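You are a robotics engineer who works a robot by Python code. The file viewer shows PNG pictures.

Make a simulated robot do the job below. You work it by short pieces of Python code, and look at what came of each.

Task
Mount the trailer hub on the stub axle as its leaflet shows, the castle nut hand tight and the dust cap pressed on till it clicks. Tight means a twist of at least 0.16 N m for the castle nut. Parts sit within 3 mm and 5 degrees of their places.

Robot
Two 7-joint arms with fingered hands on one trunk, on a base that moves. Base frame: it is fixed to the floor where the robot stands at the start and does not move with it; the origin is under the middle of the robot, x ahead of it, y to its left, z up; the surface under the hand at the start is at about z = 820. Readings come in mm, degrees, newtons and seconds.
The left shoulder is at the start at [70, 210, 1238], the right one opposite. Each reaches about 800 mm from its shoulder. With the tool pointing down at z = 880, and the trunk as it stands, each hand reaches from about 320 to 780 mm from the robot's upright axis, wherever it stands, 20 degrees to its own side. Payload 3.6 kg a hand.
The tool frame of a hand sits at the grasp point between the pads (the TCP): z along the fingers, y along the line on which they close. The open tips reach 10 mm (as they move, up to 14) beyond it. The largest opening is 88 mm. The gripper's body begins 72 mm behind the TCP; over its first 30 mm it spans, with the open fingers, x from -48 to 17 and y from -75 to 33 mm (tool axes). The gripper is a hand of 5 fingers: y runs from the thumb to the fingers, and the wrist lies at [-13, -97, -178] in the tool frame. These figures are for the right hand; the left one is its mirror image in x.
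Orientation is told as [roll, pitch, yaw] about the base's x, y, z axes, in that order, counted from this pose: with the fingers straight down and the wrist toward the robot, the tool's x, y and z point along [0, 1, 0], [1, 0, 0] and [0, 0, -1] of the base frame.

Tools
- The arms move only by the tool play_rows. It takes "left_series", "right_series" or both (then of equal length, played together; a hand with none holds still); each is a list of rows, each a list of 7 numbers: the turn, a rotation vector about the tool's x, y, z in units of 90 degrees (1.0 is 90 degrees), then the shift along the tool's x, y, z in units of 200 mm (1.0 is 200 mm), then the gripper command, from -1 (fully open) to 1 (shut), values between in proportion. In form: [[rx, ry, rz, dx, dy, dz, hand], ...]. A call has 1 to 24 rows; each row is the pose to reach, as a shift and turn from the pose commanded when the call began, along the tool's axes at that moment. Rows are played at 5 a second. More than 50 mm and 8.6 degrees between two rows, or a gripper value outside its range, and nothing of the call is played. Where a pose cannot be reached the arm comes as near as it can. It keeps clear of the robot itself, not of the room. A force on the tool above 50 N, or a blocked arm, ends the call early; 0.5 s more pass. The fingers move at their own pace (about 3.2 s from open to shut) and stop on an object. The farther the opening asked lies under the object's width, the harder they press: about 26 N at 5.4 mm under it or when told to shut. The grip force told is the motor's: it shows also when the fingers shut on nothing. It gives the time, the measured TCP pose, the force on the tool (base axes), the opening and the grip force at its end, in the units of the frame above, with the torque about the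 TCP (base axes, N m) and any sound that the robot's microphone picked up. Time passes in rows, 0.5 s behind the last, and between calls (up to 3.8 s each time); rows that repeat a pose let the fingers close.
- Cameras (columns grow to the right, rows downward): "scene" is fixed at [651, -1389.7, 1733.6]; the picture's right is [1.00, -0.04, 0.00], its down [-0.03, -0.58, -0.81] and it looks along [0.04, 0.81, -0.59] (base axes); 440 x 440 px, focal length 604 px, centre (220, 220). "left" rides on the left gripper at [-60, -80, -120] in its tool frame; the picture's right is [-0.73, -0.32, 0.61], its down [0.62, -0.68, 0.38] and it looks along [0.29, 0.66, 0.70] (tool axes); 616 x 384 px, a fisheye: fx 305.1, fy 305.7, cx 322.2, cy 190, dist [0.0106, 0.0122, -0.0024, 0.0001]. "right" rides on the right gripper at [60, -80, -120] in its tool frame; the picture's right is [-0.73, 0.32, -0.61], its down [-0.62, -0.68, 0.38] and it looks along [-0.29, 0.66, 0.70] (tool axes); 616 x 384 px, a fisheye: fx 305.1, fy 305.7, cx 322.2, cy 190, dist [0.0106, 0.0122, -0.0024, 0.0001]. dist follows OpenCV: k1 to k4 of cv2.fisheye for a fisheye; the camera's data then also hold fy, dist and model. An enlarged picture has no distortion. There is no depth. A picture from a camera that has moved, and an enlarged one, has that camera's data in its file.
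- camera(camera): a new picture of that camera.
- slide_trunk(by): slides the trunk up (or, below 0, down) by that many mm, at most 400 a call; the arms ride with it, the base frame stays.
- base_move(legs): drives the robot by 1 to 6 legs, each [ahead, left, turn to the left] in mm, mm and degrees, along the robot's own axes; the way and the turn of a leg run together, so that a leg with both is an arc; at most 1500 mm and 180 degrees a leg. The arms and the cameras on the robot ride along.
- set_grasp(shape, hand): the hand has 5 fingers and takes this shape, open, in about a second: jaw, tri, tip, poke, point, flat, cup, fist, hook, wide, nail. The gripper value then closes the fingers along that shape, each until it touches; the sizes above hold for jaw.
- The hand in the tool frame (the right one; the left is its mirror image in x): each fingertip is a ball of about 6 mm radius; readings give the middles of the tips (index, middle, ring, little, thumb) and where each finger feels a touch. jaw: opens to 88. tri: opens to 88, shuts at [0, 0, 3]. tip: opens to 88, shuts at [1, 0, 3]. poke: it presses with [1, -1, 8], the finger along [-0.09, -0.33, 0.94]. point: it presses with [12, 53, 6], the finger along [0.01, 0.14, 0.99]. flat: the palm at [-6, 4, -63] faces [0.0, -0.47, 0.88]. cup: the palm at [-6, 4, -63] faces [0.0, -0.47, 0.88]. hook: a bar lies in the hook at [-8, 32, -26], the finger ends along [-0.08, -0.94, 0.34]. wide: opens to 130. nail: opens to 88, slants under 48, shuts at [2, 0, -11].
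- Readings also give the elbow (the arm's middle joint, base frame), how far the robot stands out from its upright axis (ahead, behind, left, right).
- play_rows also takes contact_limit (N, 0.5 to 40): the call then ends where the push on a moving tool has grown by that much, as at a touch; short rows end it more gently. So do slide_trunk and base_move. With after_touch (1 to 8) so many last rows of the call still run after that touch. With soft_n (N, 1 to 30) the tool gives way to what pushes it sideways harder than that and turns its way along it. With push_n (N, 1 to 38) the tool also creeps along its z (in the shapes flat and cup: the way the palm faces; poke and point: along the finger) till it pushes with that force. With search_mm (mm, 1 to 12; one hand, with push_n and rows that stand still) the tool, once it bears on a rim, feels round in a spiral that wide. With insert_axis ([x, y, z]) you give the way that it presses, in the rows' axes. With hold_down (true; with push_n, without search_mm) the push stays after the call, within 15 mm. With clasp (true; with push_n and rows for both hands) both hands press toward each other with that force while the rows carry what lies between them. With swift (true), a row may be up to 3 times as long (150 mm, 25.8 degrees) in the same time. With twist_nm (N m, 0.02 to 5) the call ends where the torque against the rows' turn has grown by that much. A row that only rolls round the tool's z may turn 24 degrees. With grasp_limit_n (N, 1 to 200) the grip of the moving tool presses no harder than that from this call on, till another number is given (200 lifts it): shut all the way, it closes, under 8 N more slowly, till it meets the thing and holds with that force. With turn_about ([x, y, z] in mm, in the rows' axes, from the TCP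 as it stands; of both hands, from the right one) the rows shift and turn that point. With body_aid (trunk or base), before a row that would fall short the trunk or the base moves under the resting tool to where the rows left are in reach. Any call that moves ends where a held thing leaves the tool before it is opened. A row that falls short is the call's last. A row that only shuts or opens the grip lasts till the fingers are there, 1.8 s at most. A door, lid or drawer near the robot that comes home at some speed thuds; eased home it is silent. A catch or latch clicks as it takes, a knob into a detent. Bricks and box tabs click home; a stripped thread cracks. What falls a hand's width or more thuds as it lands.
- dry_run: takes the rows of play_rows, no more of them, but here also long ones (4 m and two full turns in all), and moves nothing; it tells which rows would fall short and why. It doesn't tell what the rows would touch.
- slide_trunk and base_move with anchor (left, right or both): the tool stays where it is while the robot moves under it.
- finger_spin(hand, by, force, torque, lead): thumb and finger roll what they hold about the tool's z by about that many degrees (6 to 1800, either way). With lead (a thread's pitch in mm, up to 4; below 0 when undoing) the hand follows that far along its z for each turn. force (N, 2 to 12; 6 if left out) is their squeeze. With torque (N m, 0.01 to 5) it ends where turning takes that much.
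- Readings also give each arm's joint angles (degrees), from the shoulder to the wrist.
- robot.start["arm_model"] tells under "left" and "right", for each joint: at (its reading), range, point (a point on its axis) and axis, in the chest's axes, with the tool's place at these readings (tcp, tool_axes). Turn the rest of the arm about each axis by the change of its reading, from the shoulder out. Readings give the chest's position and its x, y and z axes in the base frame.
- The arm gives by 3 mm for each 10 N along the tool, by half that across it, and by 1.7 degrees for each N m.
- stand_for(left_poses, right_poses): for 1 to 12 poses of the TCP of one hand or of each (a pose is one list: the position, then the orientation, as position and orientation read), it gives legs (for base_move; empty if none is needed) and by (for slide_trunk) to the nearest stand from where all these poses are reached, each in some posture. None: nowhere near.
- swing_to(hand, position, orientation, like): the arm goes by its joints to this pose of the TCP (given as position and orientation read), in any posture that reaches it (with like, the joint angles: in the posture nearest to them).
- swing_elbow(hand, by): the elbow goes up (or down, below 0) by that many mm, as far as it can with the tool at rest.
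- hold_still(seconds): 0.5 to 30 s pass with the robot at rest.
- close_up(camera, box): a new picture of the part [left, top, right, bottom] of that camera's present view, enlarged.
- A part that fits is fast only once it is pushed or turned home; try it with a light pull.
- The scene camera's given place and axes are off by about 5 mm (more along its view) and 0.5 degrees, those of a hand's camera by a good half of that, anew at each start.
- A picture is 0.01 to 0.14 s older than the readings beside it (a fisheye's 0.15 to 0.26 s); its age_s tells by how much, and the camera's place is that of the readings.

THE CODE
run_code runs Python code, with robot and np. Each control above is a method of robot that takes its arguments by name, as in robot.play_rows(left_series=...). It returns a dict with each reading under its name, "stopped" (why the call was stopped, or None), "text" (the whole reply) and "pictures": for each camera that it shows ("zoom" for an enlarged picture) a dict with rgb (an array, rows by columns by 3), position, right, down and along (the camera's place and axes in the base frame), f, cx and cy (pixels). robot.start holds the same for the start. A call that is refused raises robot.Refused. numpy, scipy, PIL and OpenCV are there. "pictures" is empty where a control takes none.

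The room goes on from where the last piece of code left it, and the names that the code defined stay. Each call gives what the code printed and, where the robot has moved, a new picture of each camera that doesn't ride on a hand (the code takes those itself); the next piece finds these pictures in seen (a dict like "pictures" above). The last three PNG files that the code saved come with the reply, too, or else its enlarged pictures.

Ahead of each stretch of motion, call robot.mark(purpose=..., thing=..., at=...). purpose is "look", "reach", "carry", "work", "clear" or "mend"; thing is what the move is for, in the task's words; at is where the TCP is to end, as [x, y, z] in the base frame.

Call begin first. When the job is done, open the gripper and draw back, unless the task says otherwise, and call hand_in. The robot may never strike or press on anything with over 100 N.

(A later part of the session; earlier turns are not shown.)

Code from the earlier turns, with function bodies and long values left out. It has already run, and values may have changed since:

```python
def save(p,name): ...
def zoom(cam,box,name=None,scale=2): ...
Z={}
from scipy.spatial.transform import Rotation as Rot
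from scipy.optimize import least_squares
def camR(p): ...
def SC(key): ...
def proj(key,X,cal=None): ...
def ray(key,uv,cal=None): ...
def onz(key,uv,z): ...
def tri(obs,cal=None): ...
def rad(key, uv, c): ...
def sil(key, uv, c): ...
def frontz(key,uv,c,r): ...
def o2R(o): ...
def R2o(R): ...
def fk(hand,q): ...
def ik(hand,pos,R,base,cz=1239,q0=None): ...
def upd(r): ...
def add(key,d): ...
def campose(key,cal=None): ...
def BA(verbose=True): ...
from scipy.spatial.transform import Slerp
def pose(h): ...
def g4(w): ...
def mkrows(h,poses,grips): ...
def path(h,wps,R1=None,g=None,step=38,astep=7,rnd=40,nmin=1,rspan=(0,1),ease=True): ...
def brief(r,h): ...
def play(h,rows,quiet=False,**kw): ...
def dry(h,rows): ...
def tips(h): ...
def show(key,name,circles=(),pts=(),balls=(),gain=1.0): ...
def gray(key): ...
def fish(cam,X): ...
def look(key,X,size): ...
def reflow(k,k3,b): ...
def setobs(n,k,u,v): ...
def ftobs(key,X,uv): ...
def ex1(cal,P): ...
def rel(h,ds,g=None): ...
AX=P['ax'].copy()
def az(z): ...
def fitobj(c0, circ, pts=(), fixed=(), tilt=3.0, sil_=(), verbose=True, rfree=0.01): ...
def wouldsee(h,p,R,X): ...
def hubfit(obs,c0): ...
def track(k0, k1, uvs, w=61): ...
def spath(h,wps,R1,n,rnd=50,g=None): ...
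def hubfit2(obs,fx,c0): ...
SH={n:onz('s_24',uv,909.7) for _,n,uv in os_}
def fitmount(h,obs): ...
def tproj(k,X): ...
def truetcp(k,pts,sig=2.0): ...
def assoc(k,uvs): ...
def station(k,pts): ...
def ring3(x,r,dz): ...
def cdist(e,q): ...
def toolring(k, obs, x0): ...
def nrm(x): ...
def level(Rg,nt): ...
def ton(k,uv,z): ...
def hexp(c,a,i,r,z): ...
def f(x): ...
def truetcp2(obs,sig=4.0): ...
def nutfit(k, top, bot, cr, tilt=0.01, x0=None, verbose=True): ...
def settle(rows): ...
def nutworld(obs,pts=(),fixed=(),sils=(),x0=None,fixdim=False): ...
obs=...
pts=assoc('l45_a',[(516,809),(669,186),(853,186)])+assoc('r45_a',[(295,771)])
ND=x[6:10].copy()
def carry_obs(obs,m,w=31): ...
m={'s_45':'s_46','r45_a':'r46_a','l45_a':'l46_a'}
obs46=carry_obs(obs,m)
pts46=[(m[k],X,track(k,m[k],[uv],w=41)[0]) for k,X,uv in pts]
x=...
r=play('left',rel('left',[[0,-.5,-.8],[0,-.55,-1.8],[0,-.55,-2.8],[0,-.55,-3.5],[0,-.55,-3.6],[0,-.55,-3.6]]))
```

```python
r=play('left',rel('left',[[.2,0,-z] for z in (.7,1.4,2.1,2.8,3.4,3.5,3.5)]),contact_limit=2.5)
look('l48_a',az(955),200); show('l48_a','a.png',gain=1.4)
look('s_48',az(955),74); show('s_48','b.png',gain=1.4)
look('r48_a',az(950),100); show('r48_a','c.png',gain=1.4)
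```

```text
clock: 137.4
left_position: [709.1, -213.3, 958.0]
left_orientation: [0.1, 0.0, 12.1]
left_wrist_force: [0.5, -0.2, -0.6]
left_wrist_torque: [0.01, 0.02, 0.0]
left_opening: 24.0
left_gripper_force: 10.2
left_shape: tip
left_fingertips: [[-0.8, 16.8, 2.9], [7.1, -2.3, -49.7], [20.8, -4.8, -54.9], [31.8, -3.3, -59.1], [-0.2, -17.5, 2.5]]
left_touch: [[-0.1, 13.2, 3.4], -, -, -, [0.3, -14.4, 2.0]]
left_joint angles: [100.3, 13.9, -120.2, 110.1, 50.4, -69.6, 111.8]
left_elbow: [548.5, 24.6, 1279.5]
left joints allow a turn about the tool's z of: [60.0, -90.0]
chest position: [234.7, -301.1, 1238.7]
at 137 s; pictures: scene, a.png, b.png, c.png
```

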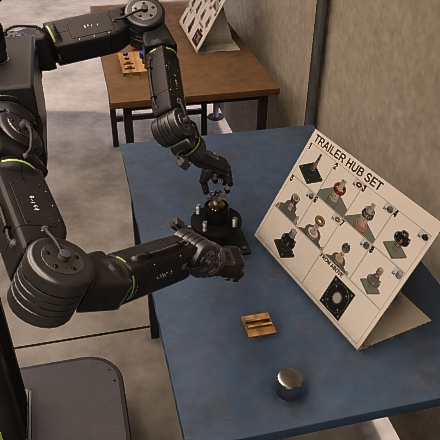

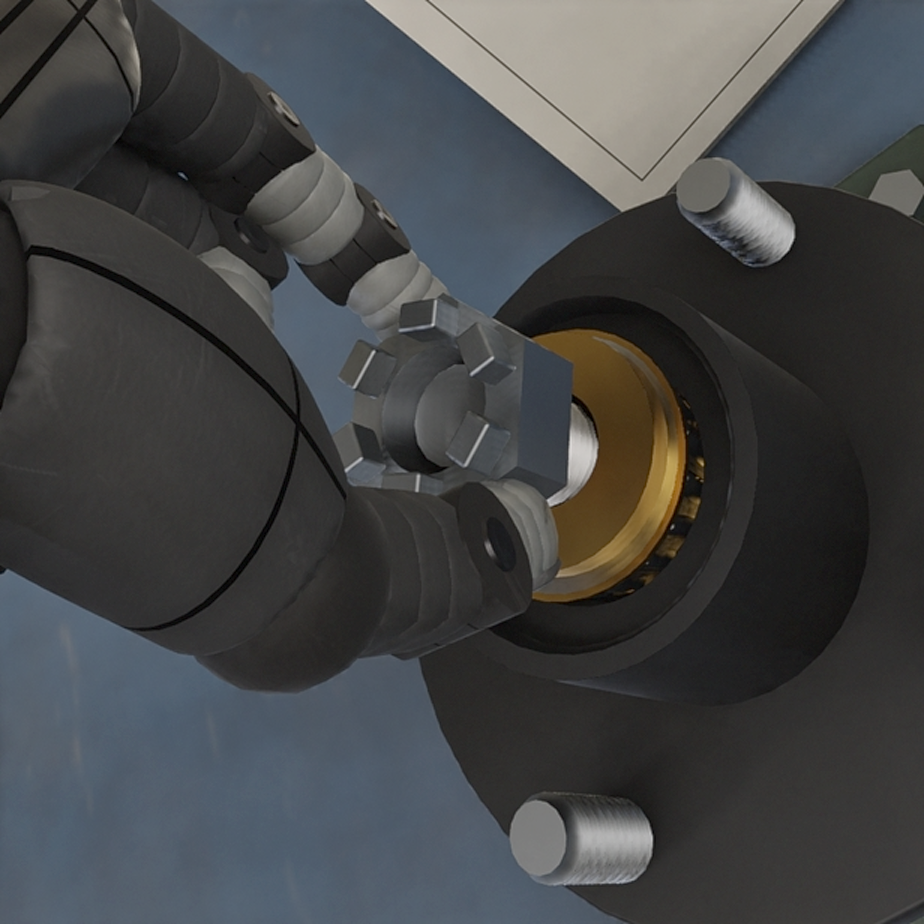

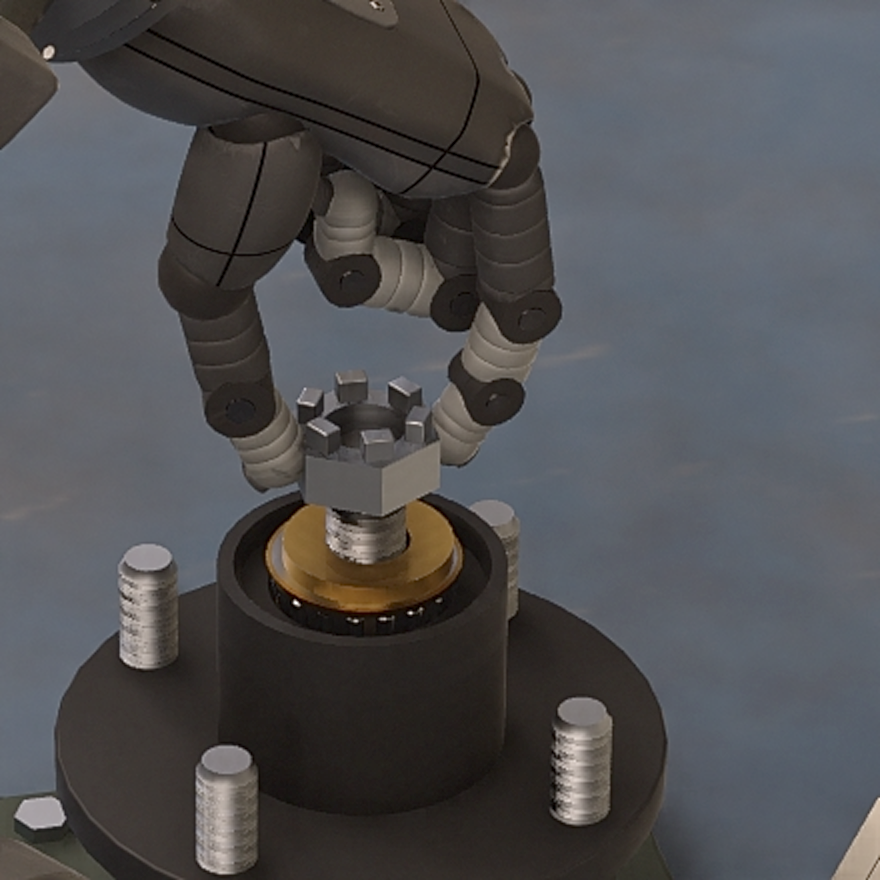

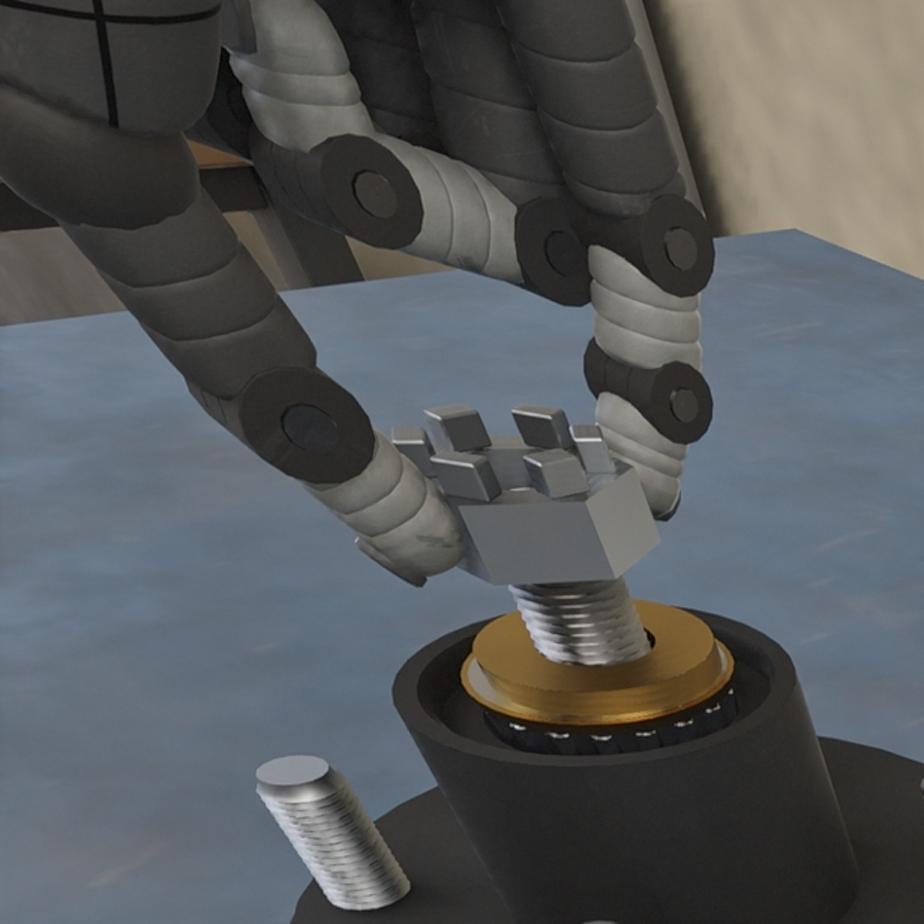

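```python
r=play('left',rel('left',[[min(.6,.2*z),0,-z] for z in np.linspace(1.2,15.6,13)]),contact_limit=2.5)
look('l49_a',az(950),200); show('l49_a','a.png',gain=1.4)
look('s_49',az(955),74); show('s_49','b.png',gain=1.4)
look('r49_a',az(950),100); show('r49_a','c.png',gain=1.4)
```

```text
clock: 140.0
left_position: [710.8, -213.3, 947.9]
left_orientation: [0.1, -0.1, 12.1]
left_wrist_force: [-0.8, 0.4, -0.1]
left_wrist_torque: [0.02, 0.0, -0.02]
left_opening: 24.0
left_gripper_force: 10.4
left_shape: tip
left_fingertips: [[0.0, 15.9, 2.4], [7.1, -2.3, -49.7], [20.7, -4.3, -55.3], [31.8, -3.3, -59.1], [-0.2, -17.5, 2.5]]
left_touch: [[0.8, 13.3, 3.1], -, -, -, [-0.1, -14.4, 1.5]]
left_joint angles: [99.0, 13.7, -120.5, 109.2, 49.2, -69.3, 111.9]
left_elbow: [548.3, 25.4, 1271.1]
left joints allow a turn about the tool's z of: [60.0, -90.0]
chest position: [234.3, -301.1, 1238.7]
stopped in row 10 (left hand): the force on the tool changed by as much as was asked; the commanded pose now lies on the row's line, as far along as the tool got
at 140 s; pictures: scene, a.png, b.png, c.png
```

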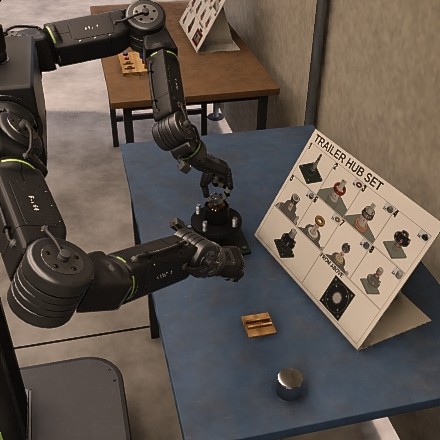

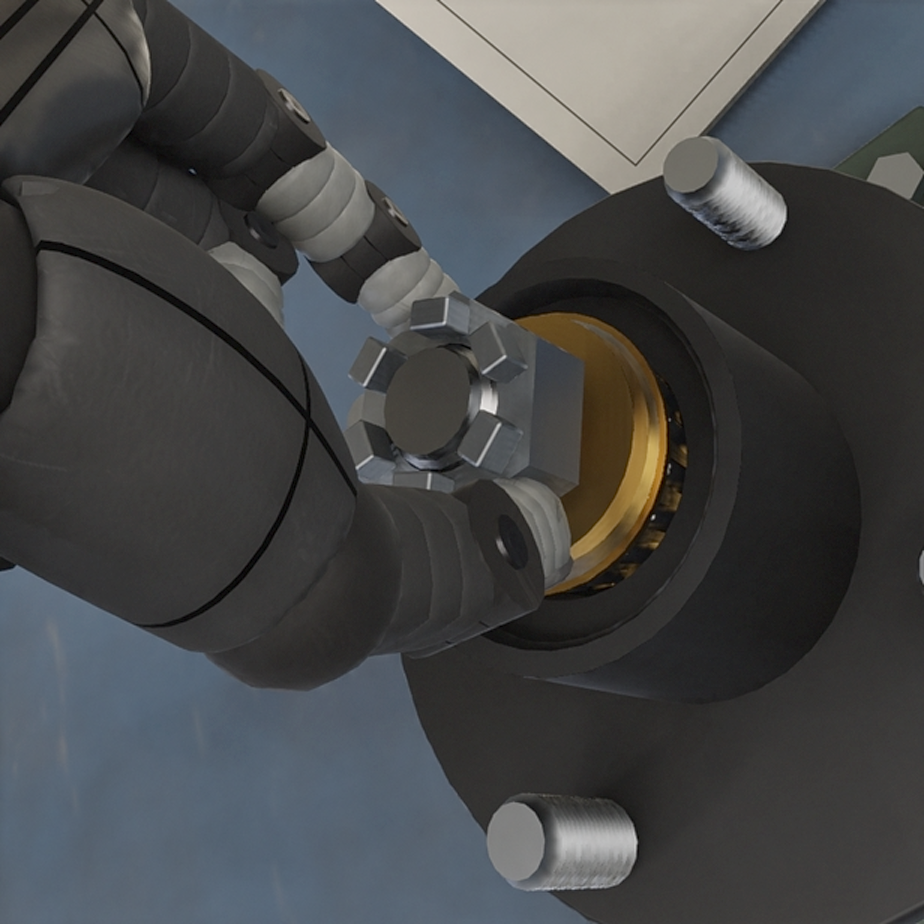

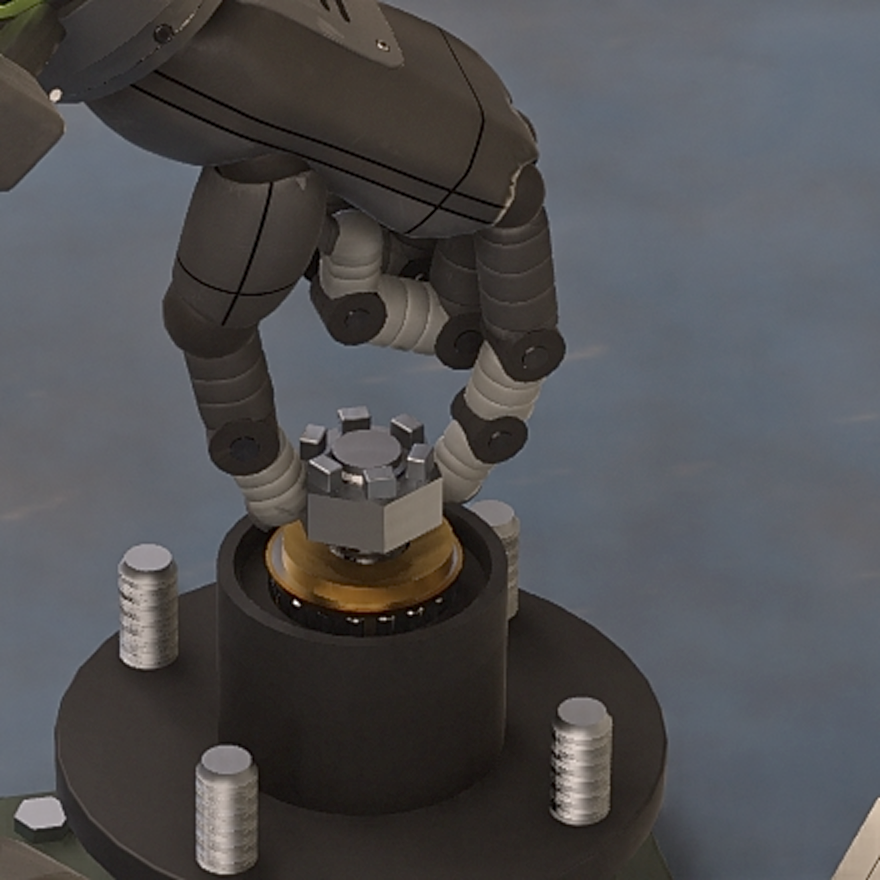

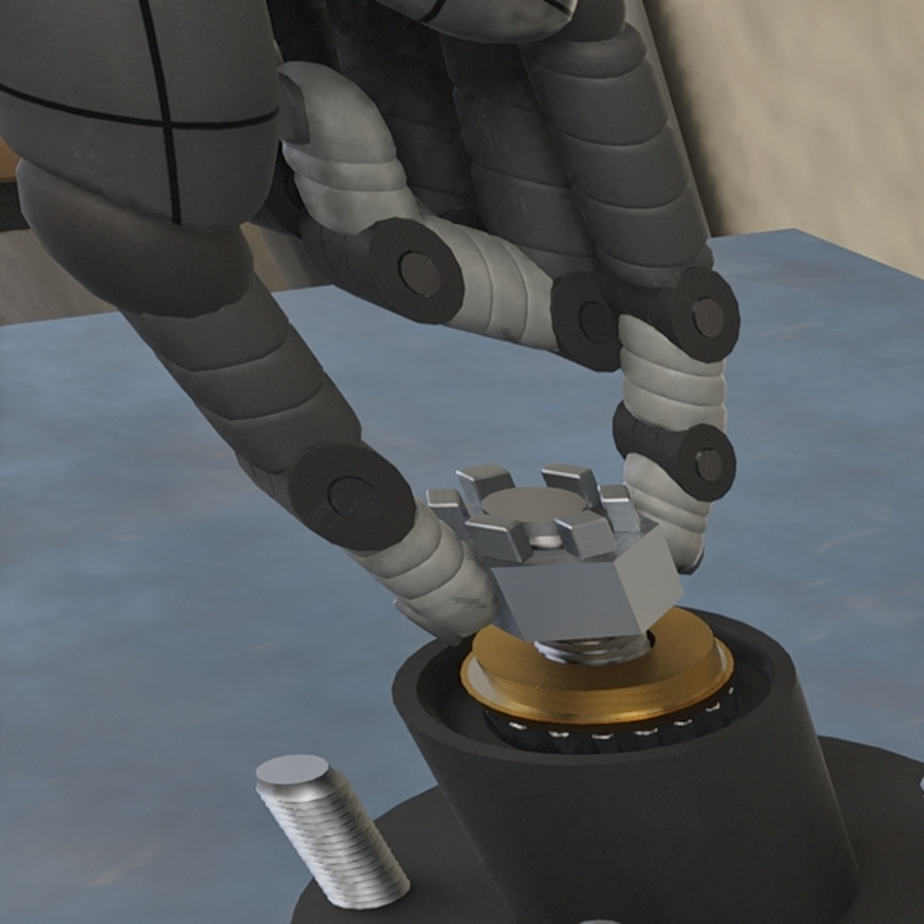

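```python
robot.mark(purpose='work',thing='castle nut',at=[711,-213,941])
r=upd(robot.finger_spin(hand='left',by=360,force=6,lead=1.5)); brief(r,'left')
look('l50_a',az(950),200); show('l50_a','a.png',gain=1.4)
look('s_50',az(955),74); show('s_50','b.png',gain=1.4)
look('r50_a',az(950),100); show('r50_a','c.png',gain=1.4)
```

```text
clock: 164.4
left_position: [710.7, -212.9, 947.2]
left_orientation: [0.1, 0.0, 12.1]
left_wrist_force: [1.0, 0.3, -0.4]
left_wrist_torque: [0.01, 0.01, 0.01]
left_opening: 31.9
left_gripper_force: 0.1
left_shape: tip
left_fingertips: [[-0.3, 20.9, 2.9], [7.3, -3.0, -42.7], [20.6, -5.2, -50.2], [31.4, -4.8, -55.5], [1.4, -23.0, 2.5]]
left_joint angles: [98.8, 13.7, -120.6, 109.1, 49.0, -69.2, 112.0]
left_elbow: [545.3, 26.2, 1270.4]
chest position: [234.6, -301.1, 1238.7]
fingers rolled: 359.0
strokes: 12
at 164 s; pictures: scene, a.png, b.png, c.png
```

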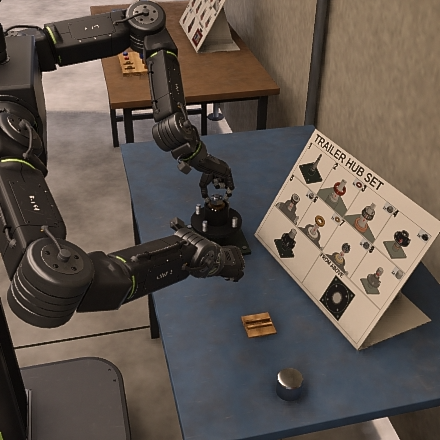

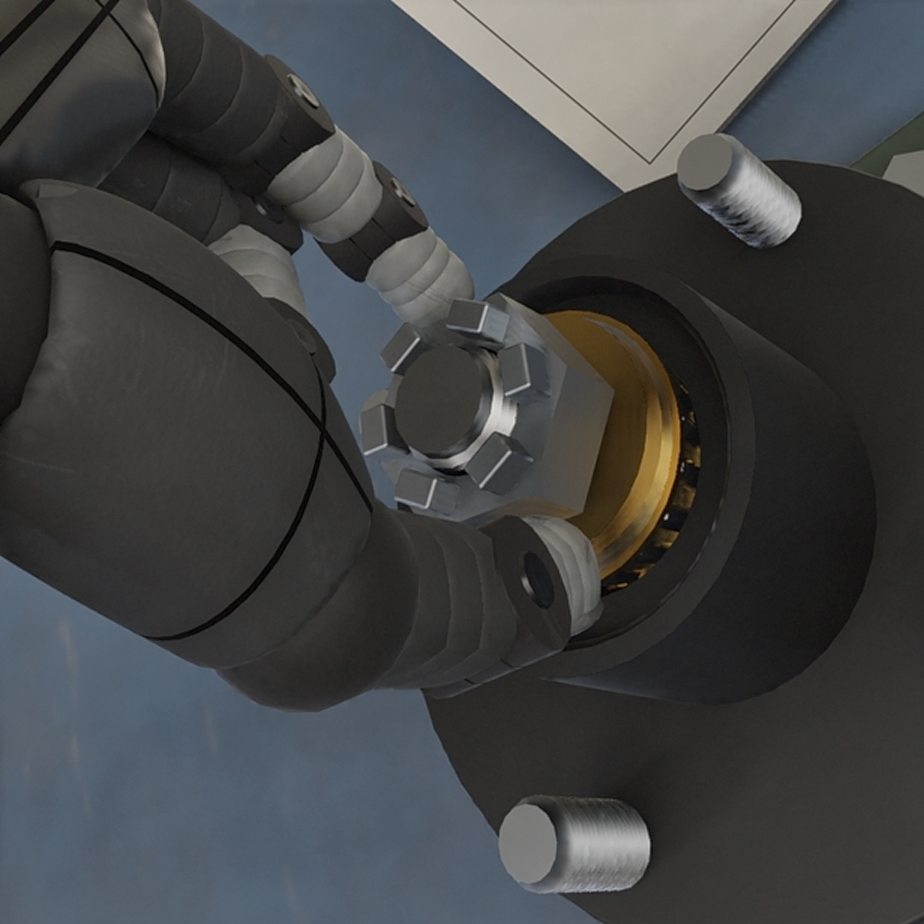

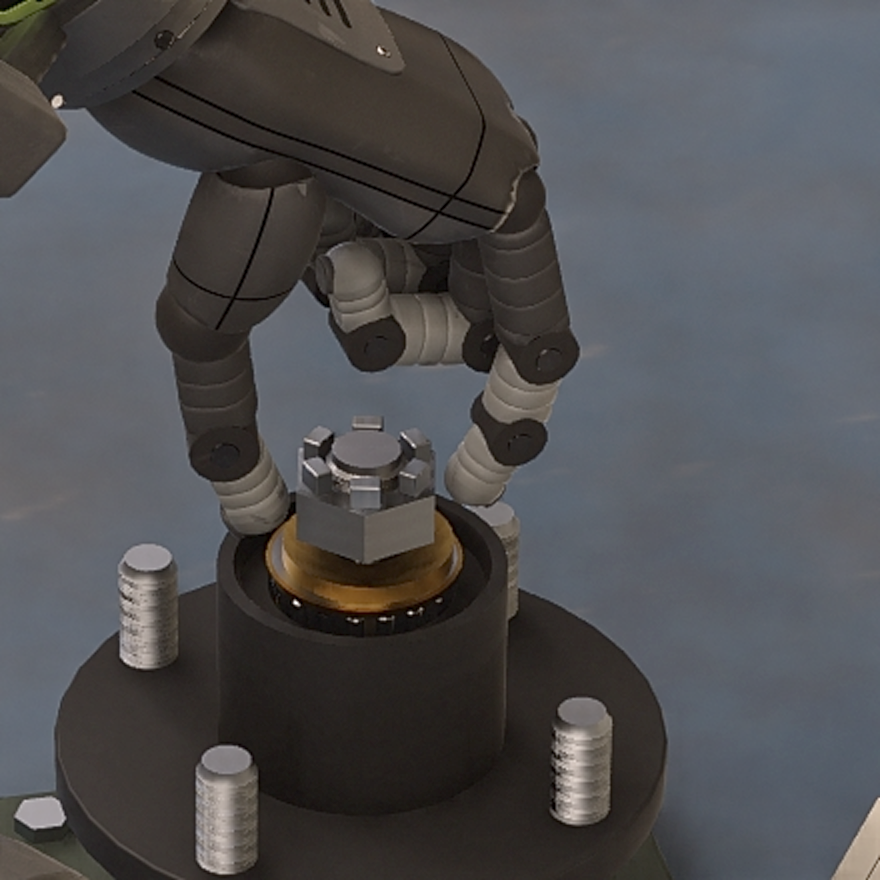

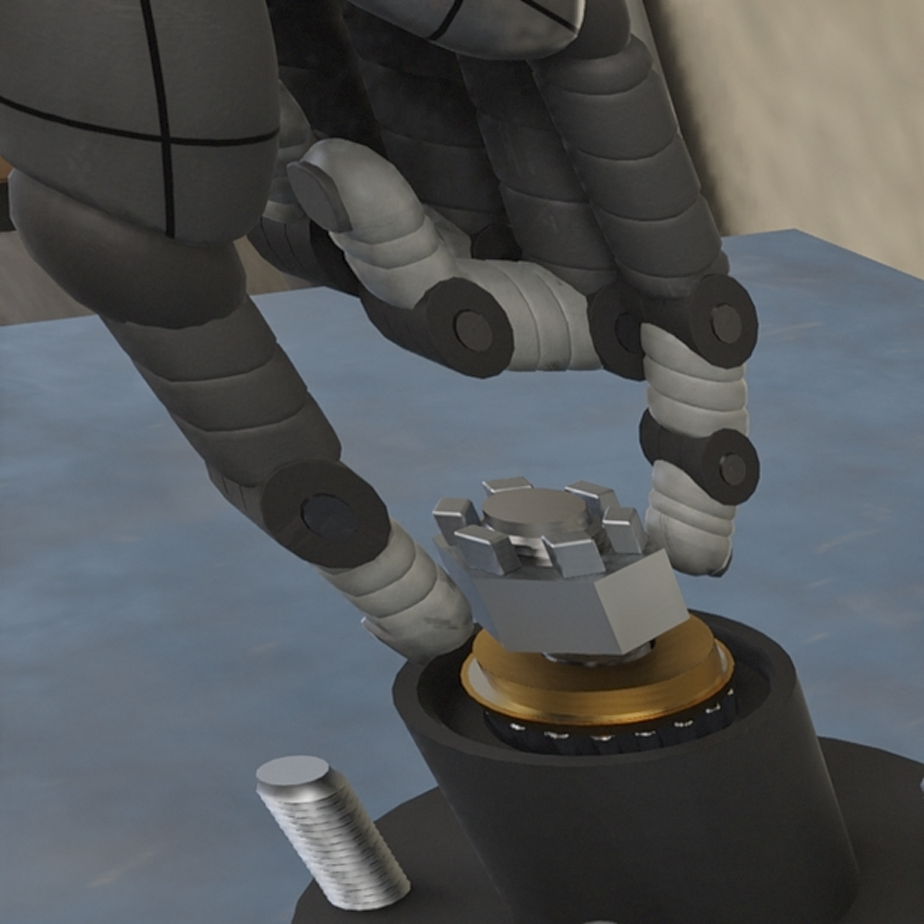

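```python
def nutz(k,top,bot,cr,a0):
    def f(x):
        r=[]
        for D,rr,h in ((top,ND[0],ND[1]),(bot,ND[0],0),(cr,ND[2],ND[3])):
            for i,uv in D.items(): r.append(proj(k,hexp(AX,x[1],i,rr,x[0]+h))[0]-uv)
        return np.concatenate(r)
    s=least_squares(f,[937,a0]); print(k,'bottom z, turn',s.x.round(2),np.abs(s.fun).max().round(1)); return s.x
nutz('s_49',{0:(442,477),1:(384,505),2:(308,493)},{0:(443,524),1:(384,553),2:(308,540)},{0:(421,451),1:(380,474),2:(325,463),3:(313,433),4:(353,413),5:(406,423)},-19)
nutz('s_50',{0:(434,493),1:(363,514),2:(297,490)},{0:(434,540),1:(363,561),2:(297,537)},{0:(414,467),1:(365,483),2:(317,465),3:(319,434),4:(368,421),5:(415,437)},-30)
r=upd(robot.finger_spin(hand='left',by=720,force=6,lead=1.5)); brief(r,'left')
look('s_51',az(955),74); show('s_51','b.png',gain=1.4)
look('r51_a',az(950),100); show('r51_a','c.png',gain=1.4)
```

```text
s_49 bottom z, turn [940.13 -19.19] 2.1
s_50 bottom z, turn [938.38 -34.08] 1.9
clock: 214.3
left_position: [711.0, -213.3, 946.1]
left_orientation: [0.1, 0.0, 12.1]
left_wrist_force: [-0.6, 0.5, -0.4]
left_mean force: [-0.05, 0.05, 0.1]
left_wrist_torque: [0.0, -0.02, 0.0]
left_opening: 35.0
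left_gripper_force: 0.1
left_shape: tip
left_fingertips: [[0.9, 22.0, 2.6], [7.6, -2.3, -39.5], [20.8, -4.9, -45.1], [30.2, -5.9, -51.5], [1.0, -24.8, 1.4]]
left_joint angles: [98.6, 13.7, -120.6, 109.0, 48.7, -69.3, 112.1]
left_elbow: [545.9, 25.2, 1267.9]
chest position: [234.6, -301.0, 1238.7]
fingers rolled: 712.0
strokes: 24
stopped: it turns too hard, or the strokes slip, at about 0.18 N m
at 214 s; pictures: scene, b.png, c.png
```

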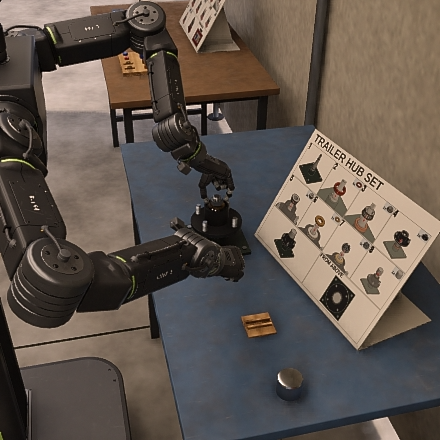

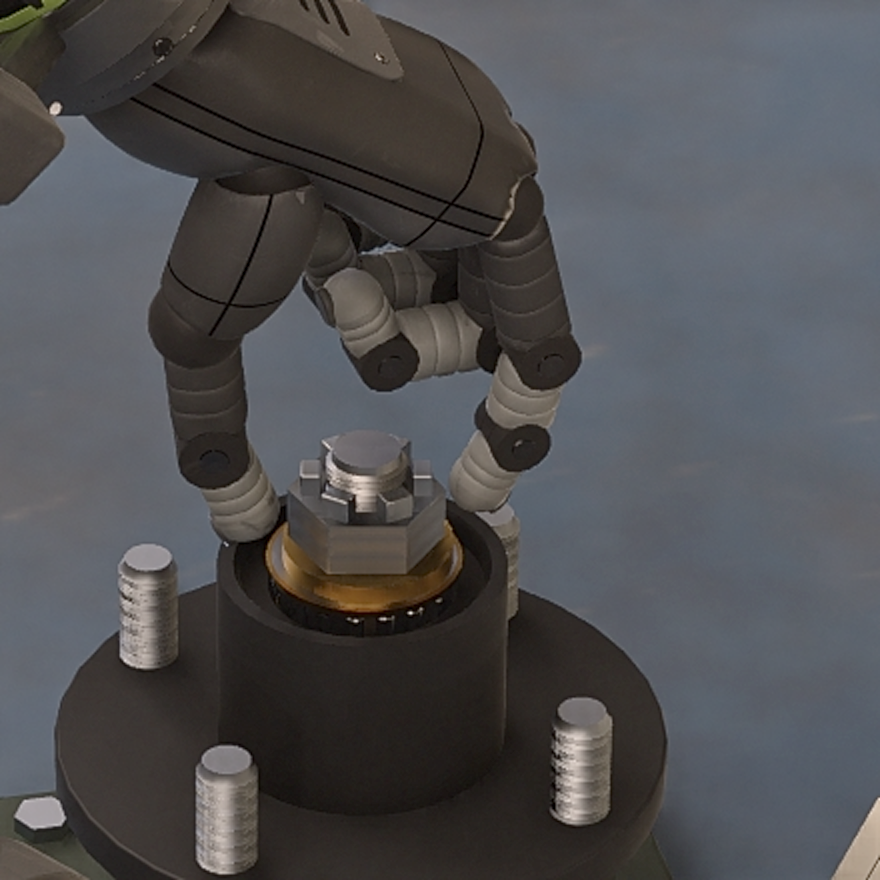

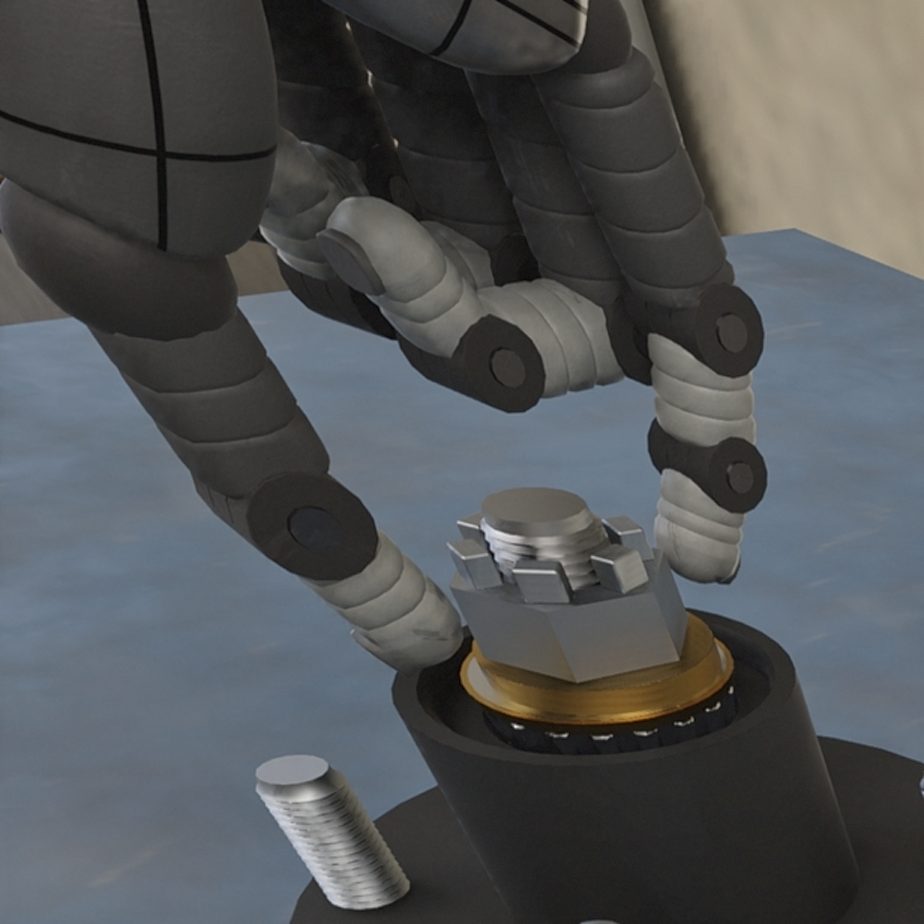

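```python
x=nutz('s_51',{0:(445,489),1:(407,527),2:(328,526),3:(287,490)},{0:(445,536),1:(407,574),2:(328,574),3:(287,537)},{0:(421,467),1:(395,494),2:(338,494),3:(310,467)},-2)
station('r51_a',[(SH['S1'],(293,770)),(AX,(534,504))])
nutz('r51_a',{1:(654,589),2:(549,604)},{1:(678,661),2:(578,684),0:(688,622)},{1:(613,554),2:(538,567),3:(468,549),0:(623,524)},-2)
show('r51_a','c.png',circles=[(az(932.5),16.85),(az(928.5),19.1)],gain=1.4)
```

```text
s_51 bottom z, turn [934.1   -1.33] 2.4
#r51 [-0.97  0.41 -0.45 -0.05 -0.24  0.13] [-0.5 -0.5  0.4  0.5]
r51_a bottom z, turn [933.66  -1.75] 8.1
at 214 s; pictures: c.png
```

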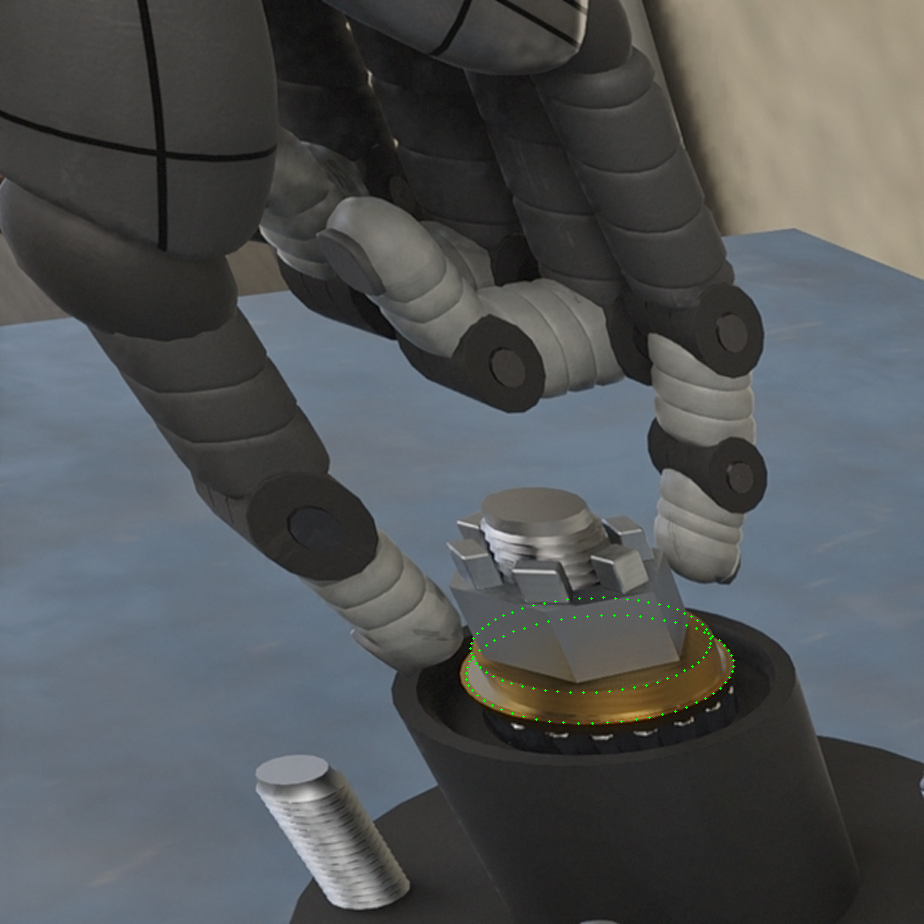

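```python
r=play('left',rel('left',[[-.2,0,-1.5],[-.3,0,-3]],g=g4(35)),quiet=True); print(r['left_position'],r['left_wrist_force'])
r=upd(robot.finger_spin(hand='left',by=400,force=10,lead=2.0,torque=0.25)); brief(r,'left')
look('s_52',az(955),74); show('s_52','b.png',gain=1.4)
look('r52_a',az(950),100); show('r52_a','c.png',gain=1.4)
look('l52_a',az(940),200); show('l52_a','a.png',gain=1.4)
```

```text
[709.5, -213.9, 942.6] [-0.1, 0.4, 0.1]
clock: 265.9
left_position: [709.2, -212.8, 944.0]
left_orientation: [0.3, 0.6, 21.5]
left_wrist_force: [-0.9, -0.4, 0.0]
left_mean force: [-0.81, -0.15, -0.49]
left_wrist_torque: [-0.02, 0.02, -0.01]
left_opening: 28.6
left_gripper_force: 0.1
left_shape: tip
left_fingertips: [[0.4, 19.4, 2.7], [7.2, -1.8, -49.2], [21.3, -4.2, -54.1], [30.8, -4.9, -58.3], [-0.8, -20.0, 3.1]]
left_joint angles: [90.3, 14.6, -111.6, 106.6, 48.0, -81.3, 112.8]
left_elbow: [549.7, 27.7, 1232.2]
chest position: [234.6, -301.1, 1238.8]
fingers rolled: 400.0
strokes: 16
at 266 s; pictures: scene, b.png, c.png, a.png
```

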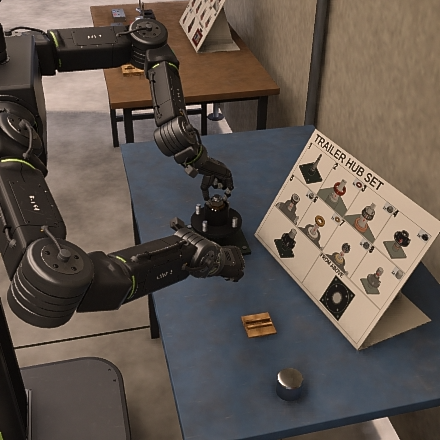

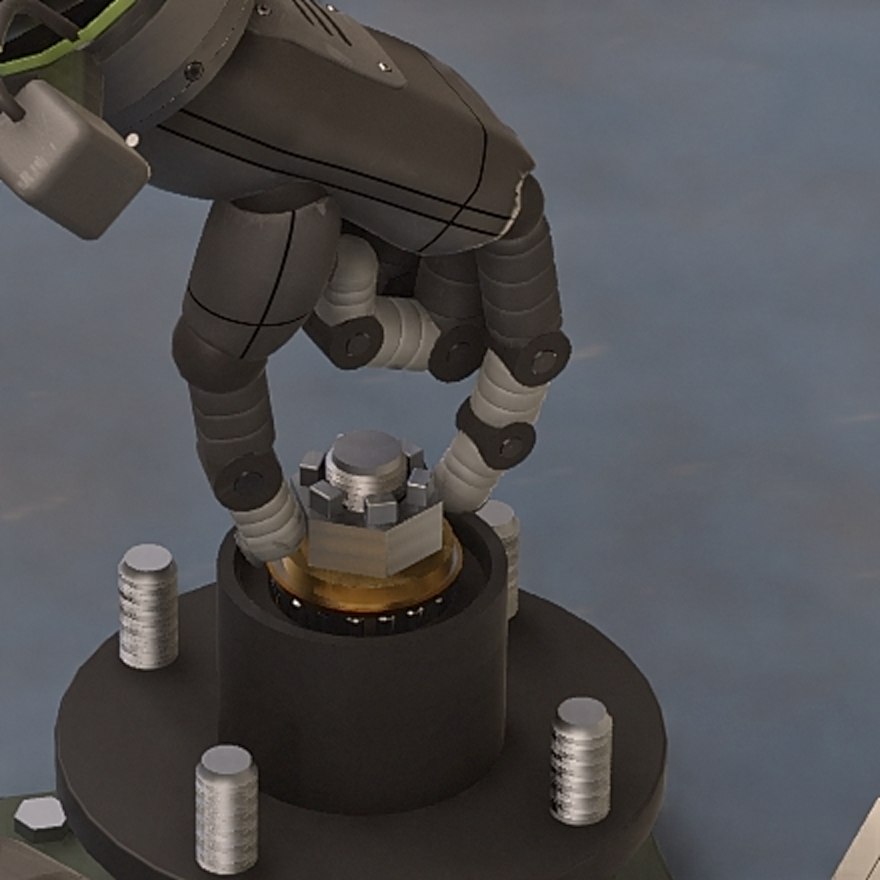

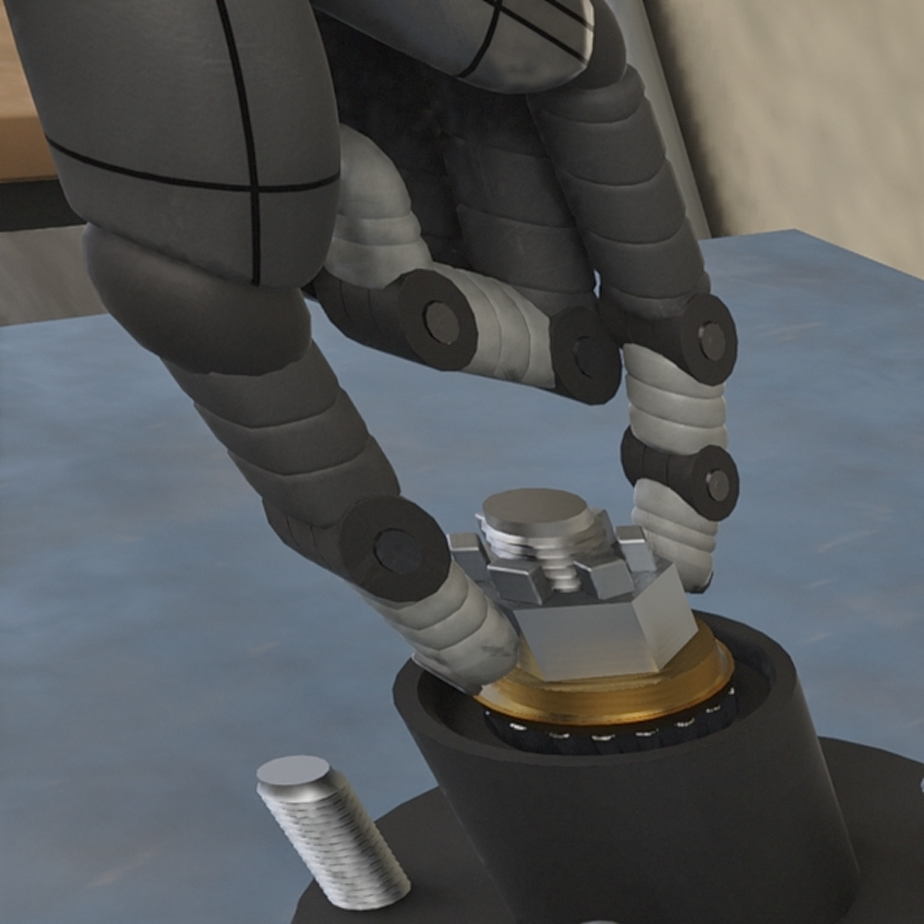

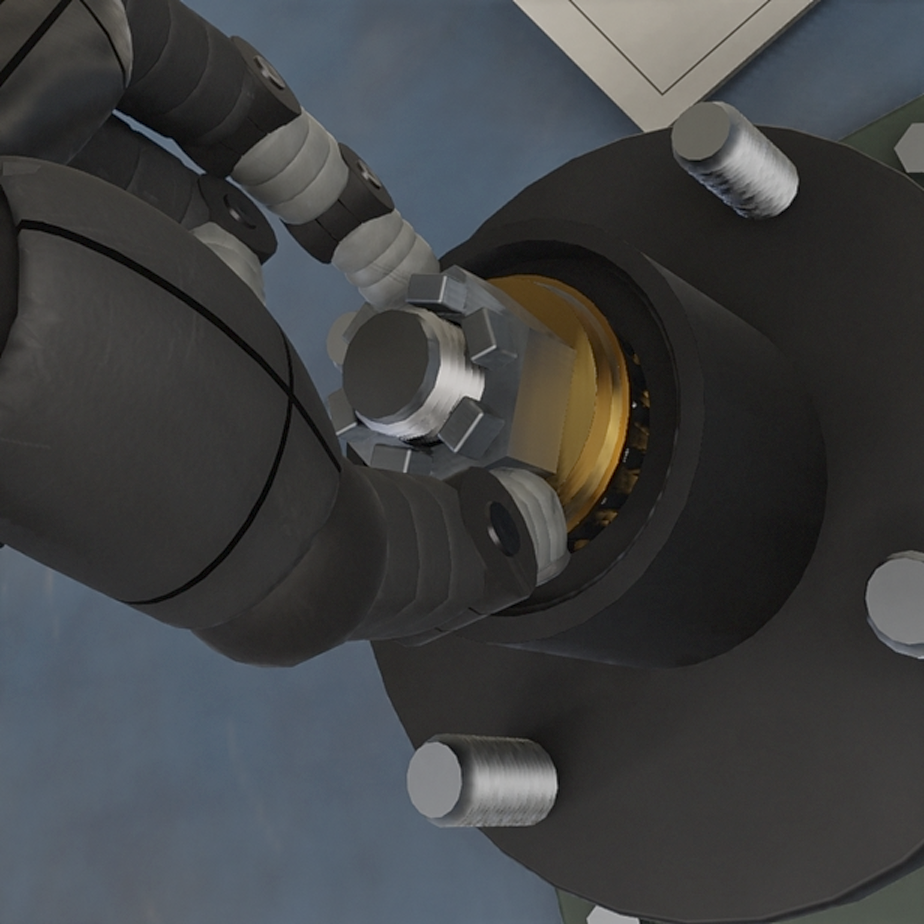

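```python
obs={'s_52':({0:(443,501),1:(387,530),2:(309,519)},{0:(443,548),1:(387,577),2:(309,566)},{0:(421,477),1:(381,502),2:(325,491),3:(312,460)}),
'r52_a':({0:(675,561),1:(632,601),2:(510,607)},{0:(699,630),1:(659,674),2:(542,679)},{0:(629,532),1:(599,559),2:(513,564),3:(466,540)}),
'l52_a':({0:(455,265),1:(528,328),2:(506,462)},{1:(574,349),2:(555,473)},{0:(425,288),1:(480,333),2:(461,423),3:(390,458)})}
pts=assoc('l52_a',[(434,780),(701,130)])+assoc('r52_a',[(293,770)])+[('r52_a',AX,(535,505))]*4+[('l52_a',AX,(385,365))]*4
x52=nutworld(obs,pts,x0=np.r_[az(934),-17],fixdim=True)
Z['r52_b']=None; look('r52_b',az(937),56); show('r52_b','c.png',gain=1.5)
look('l52_b',az(933),110); show('l52_b','a.png',gain=1.7)
```

```text
l52_a S1 [-15.  19.]; l52_a S3 [-13.  19.]; 
r52_a S1 [-15.  -4.]; 
bottom centre - tip [  0.18   0.02 -19.85] z 934.04 turn -18.8 tilt [ 0.3 -0.2] dims [15.39 10.78 10.77 15.6 ] sd [0.13 0.3  0.22 0.4  0.49 0.34] max 4.0
at 266 s; pictures: c.png, a.png
```

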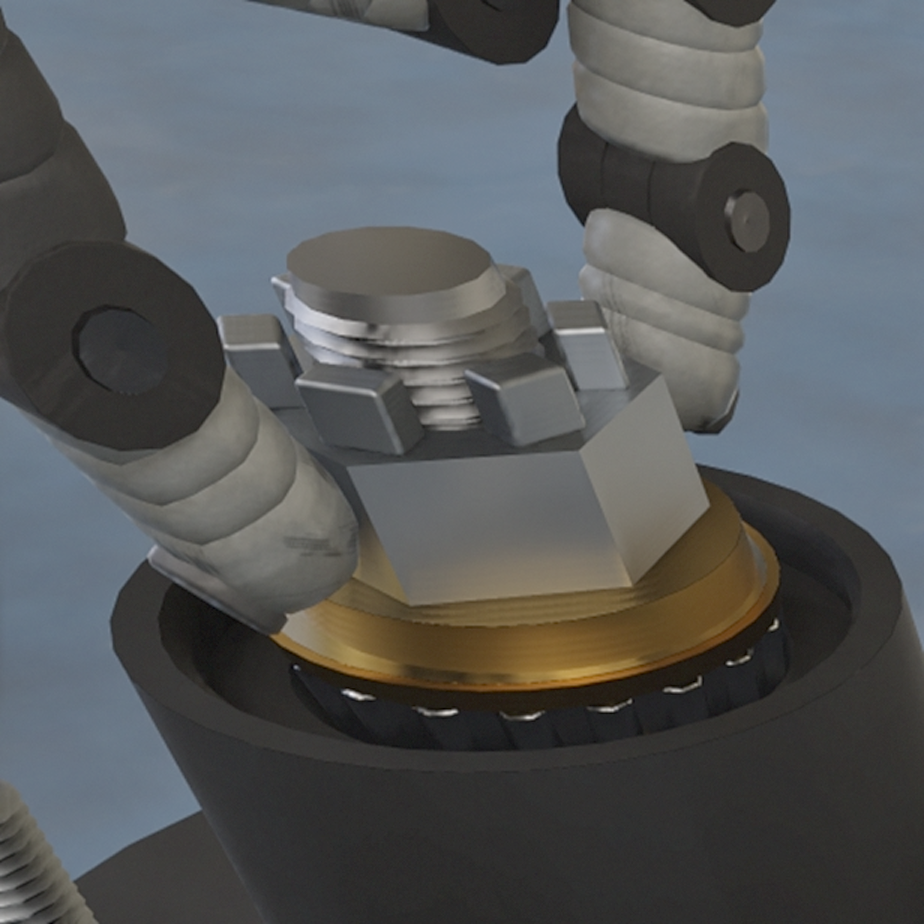

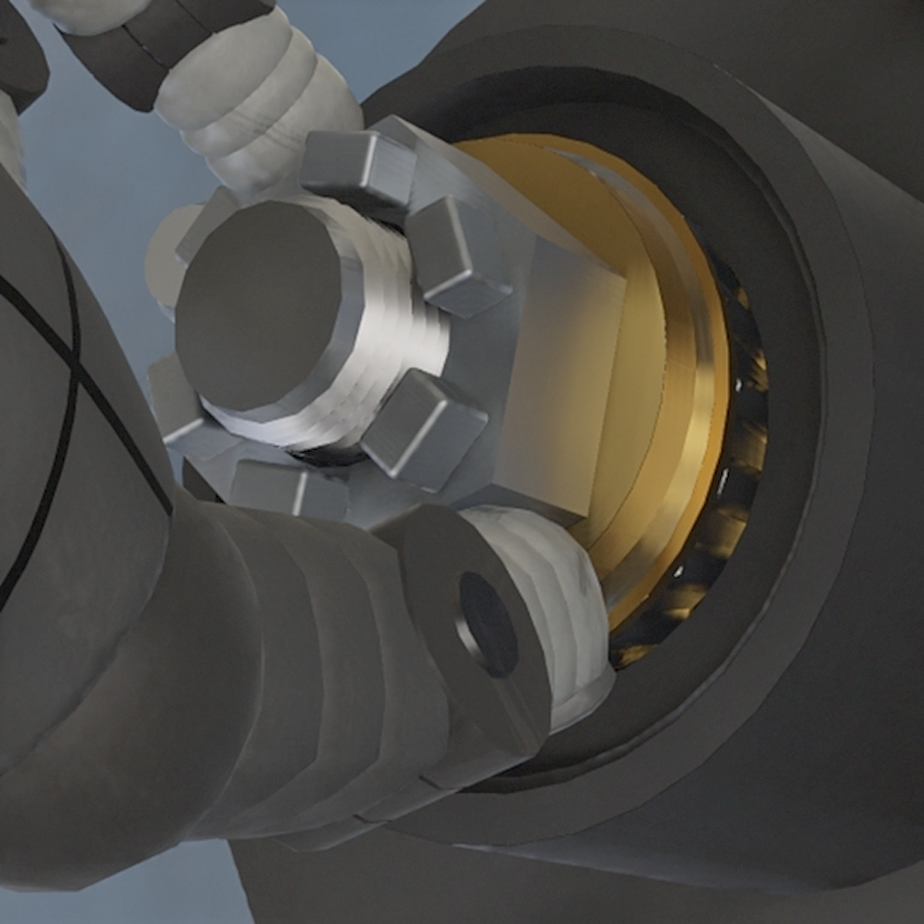

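```python
a=np.linspace(0,2*np.pi,721); C=np.c_[np.cos(a),np.sin(a),0*a]
ob=[('l52_b',[(560,157),(620,205),(655,270),(666,350),(655,440),(625,505),(595,545)]),('r52_b',[(330,601),(400,622),(480,628),(600,616),(690,587),(735,550),(740,515)])]
s=least_squares(lambda x:np.concatenate([cdist(proj(k,x+16.85*C),q) for k,q in ob]),az(933)); print(s.x-az(0),s.fun.round(1))
for i,(a_,b_) in {1:((626,280),(632,586)),2:((587,517),(412,605))}.items(): print(tri([('l52_b',)+a_,('r52_b',)+b_])-az(0))
tt=truetcp2([('l52_a',SH['S1'],(434,780)),('l52_a',SH['S3'],(701,130)),('l52_a',AX,(385,365))],2); print(tt)
p,R=pose('left')
dry('left',mkrows('left',[(p,o2R([0,0,y])) for y in (11,-20,-50,-80,-110)],[0]*5))
```

```text
[ 4.86503192e-01 -1.58526973e-01  9.32952393e+02] [ 0.9  0.3 -0.6  0.7 -1.8 -0.3  1.4  1.3 -1.1 -0.5  0.7  0.1  0.  -0.3]
[  3.24344279 -14.94616256 933.75731597]
[-11.34936179 -10.10123005 933.67526023]
true-read [ 0.83  0.59 -0.88  0.24  0.15  0.12] res [-0.7  0.8 -1.1  0.3  1.5 -0.9]
[ 710.03489223 -212.21026242  943.12026044]
5 every row is in reach
left fingertips at the last pose, as now bent (base frame): [[703.0, -232.0, 941.0], [717.0, -213.0, 993.0], [731.0, -215.0, 998.0], [741.0, -219.0, 1003.0], [716.0, -193.0, 941.0]]
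at 266 s; pictures: scene
```

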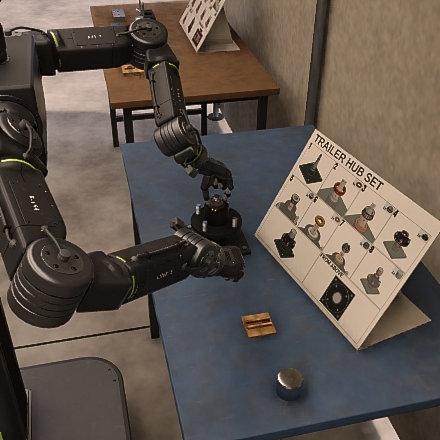

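```python
p,R=pose('left'); d=np.array([709.9,-213.1,943.2])-tt
Rg=o2R([0,0,11.2]); sl=Slerp([0,1],Rot.from_matrix([R,Rg]))
r=play('left',mkrows('left',[(p+d*t,sl(t).as_matrix()) for t in (.5,.95,1)],[g4(33)]*3),quiet=True); print(r['left_position'],r['left_orientation'],r['left_wrist_force'],r['left_opening'])
look('l53_a',az(940),200); show('l53_a','a.png',gain=1.4)
```

```text
[710.8, -214.6, 943.8] [-0.2, -0.2, 11.4] [-0.9, 0.1, 0.8] 33.7
at 267 s; pictures: scene, a.png
```

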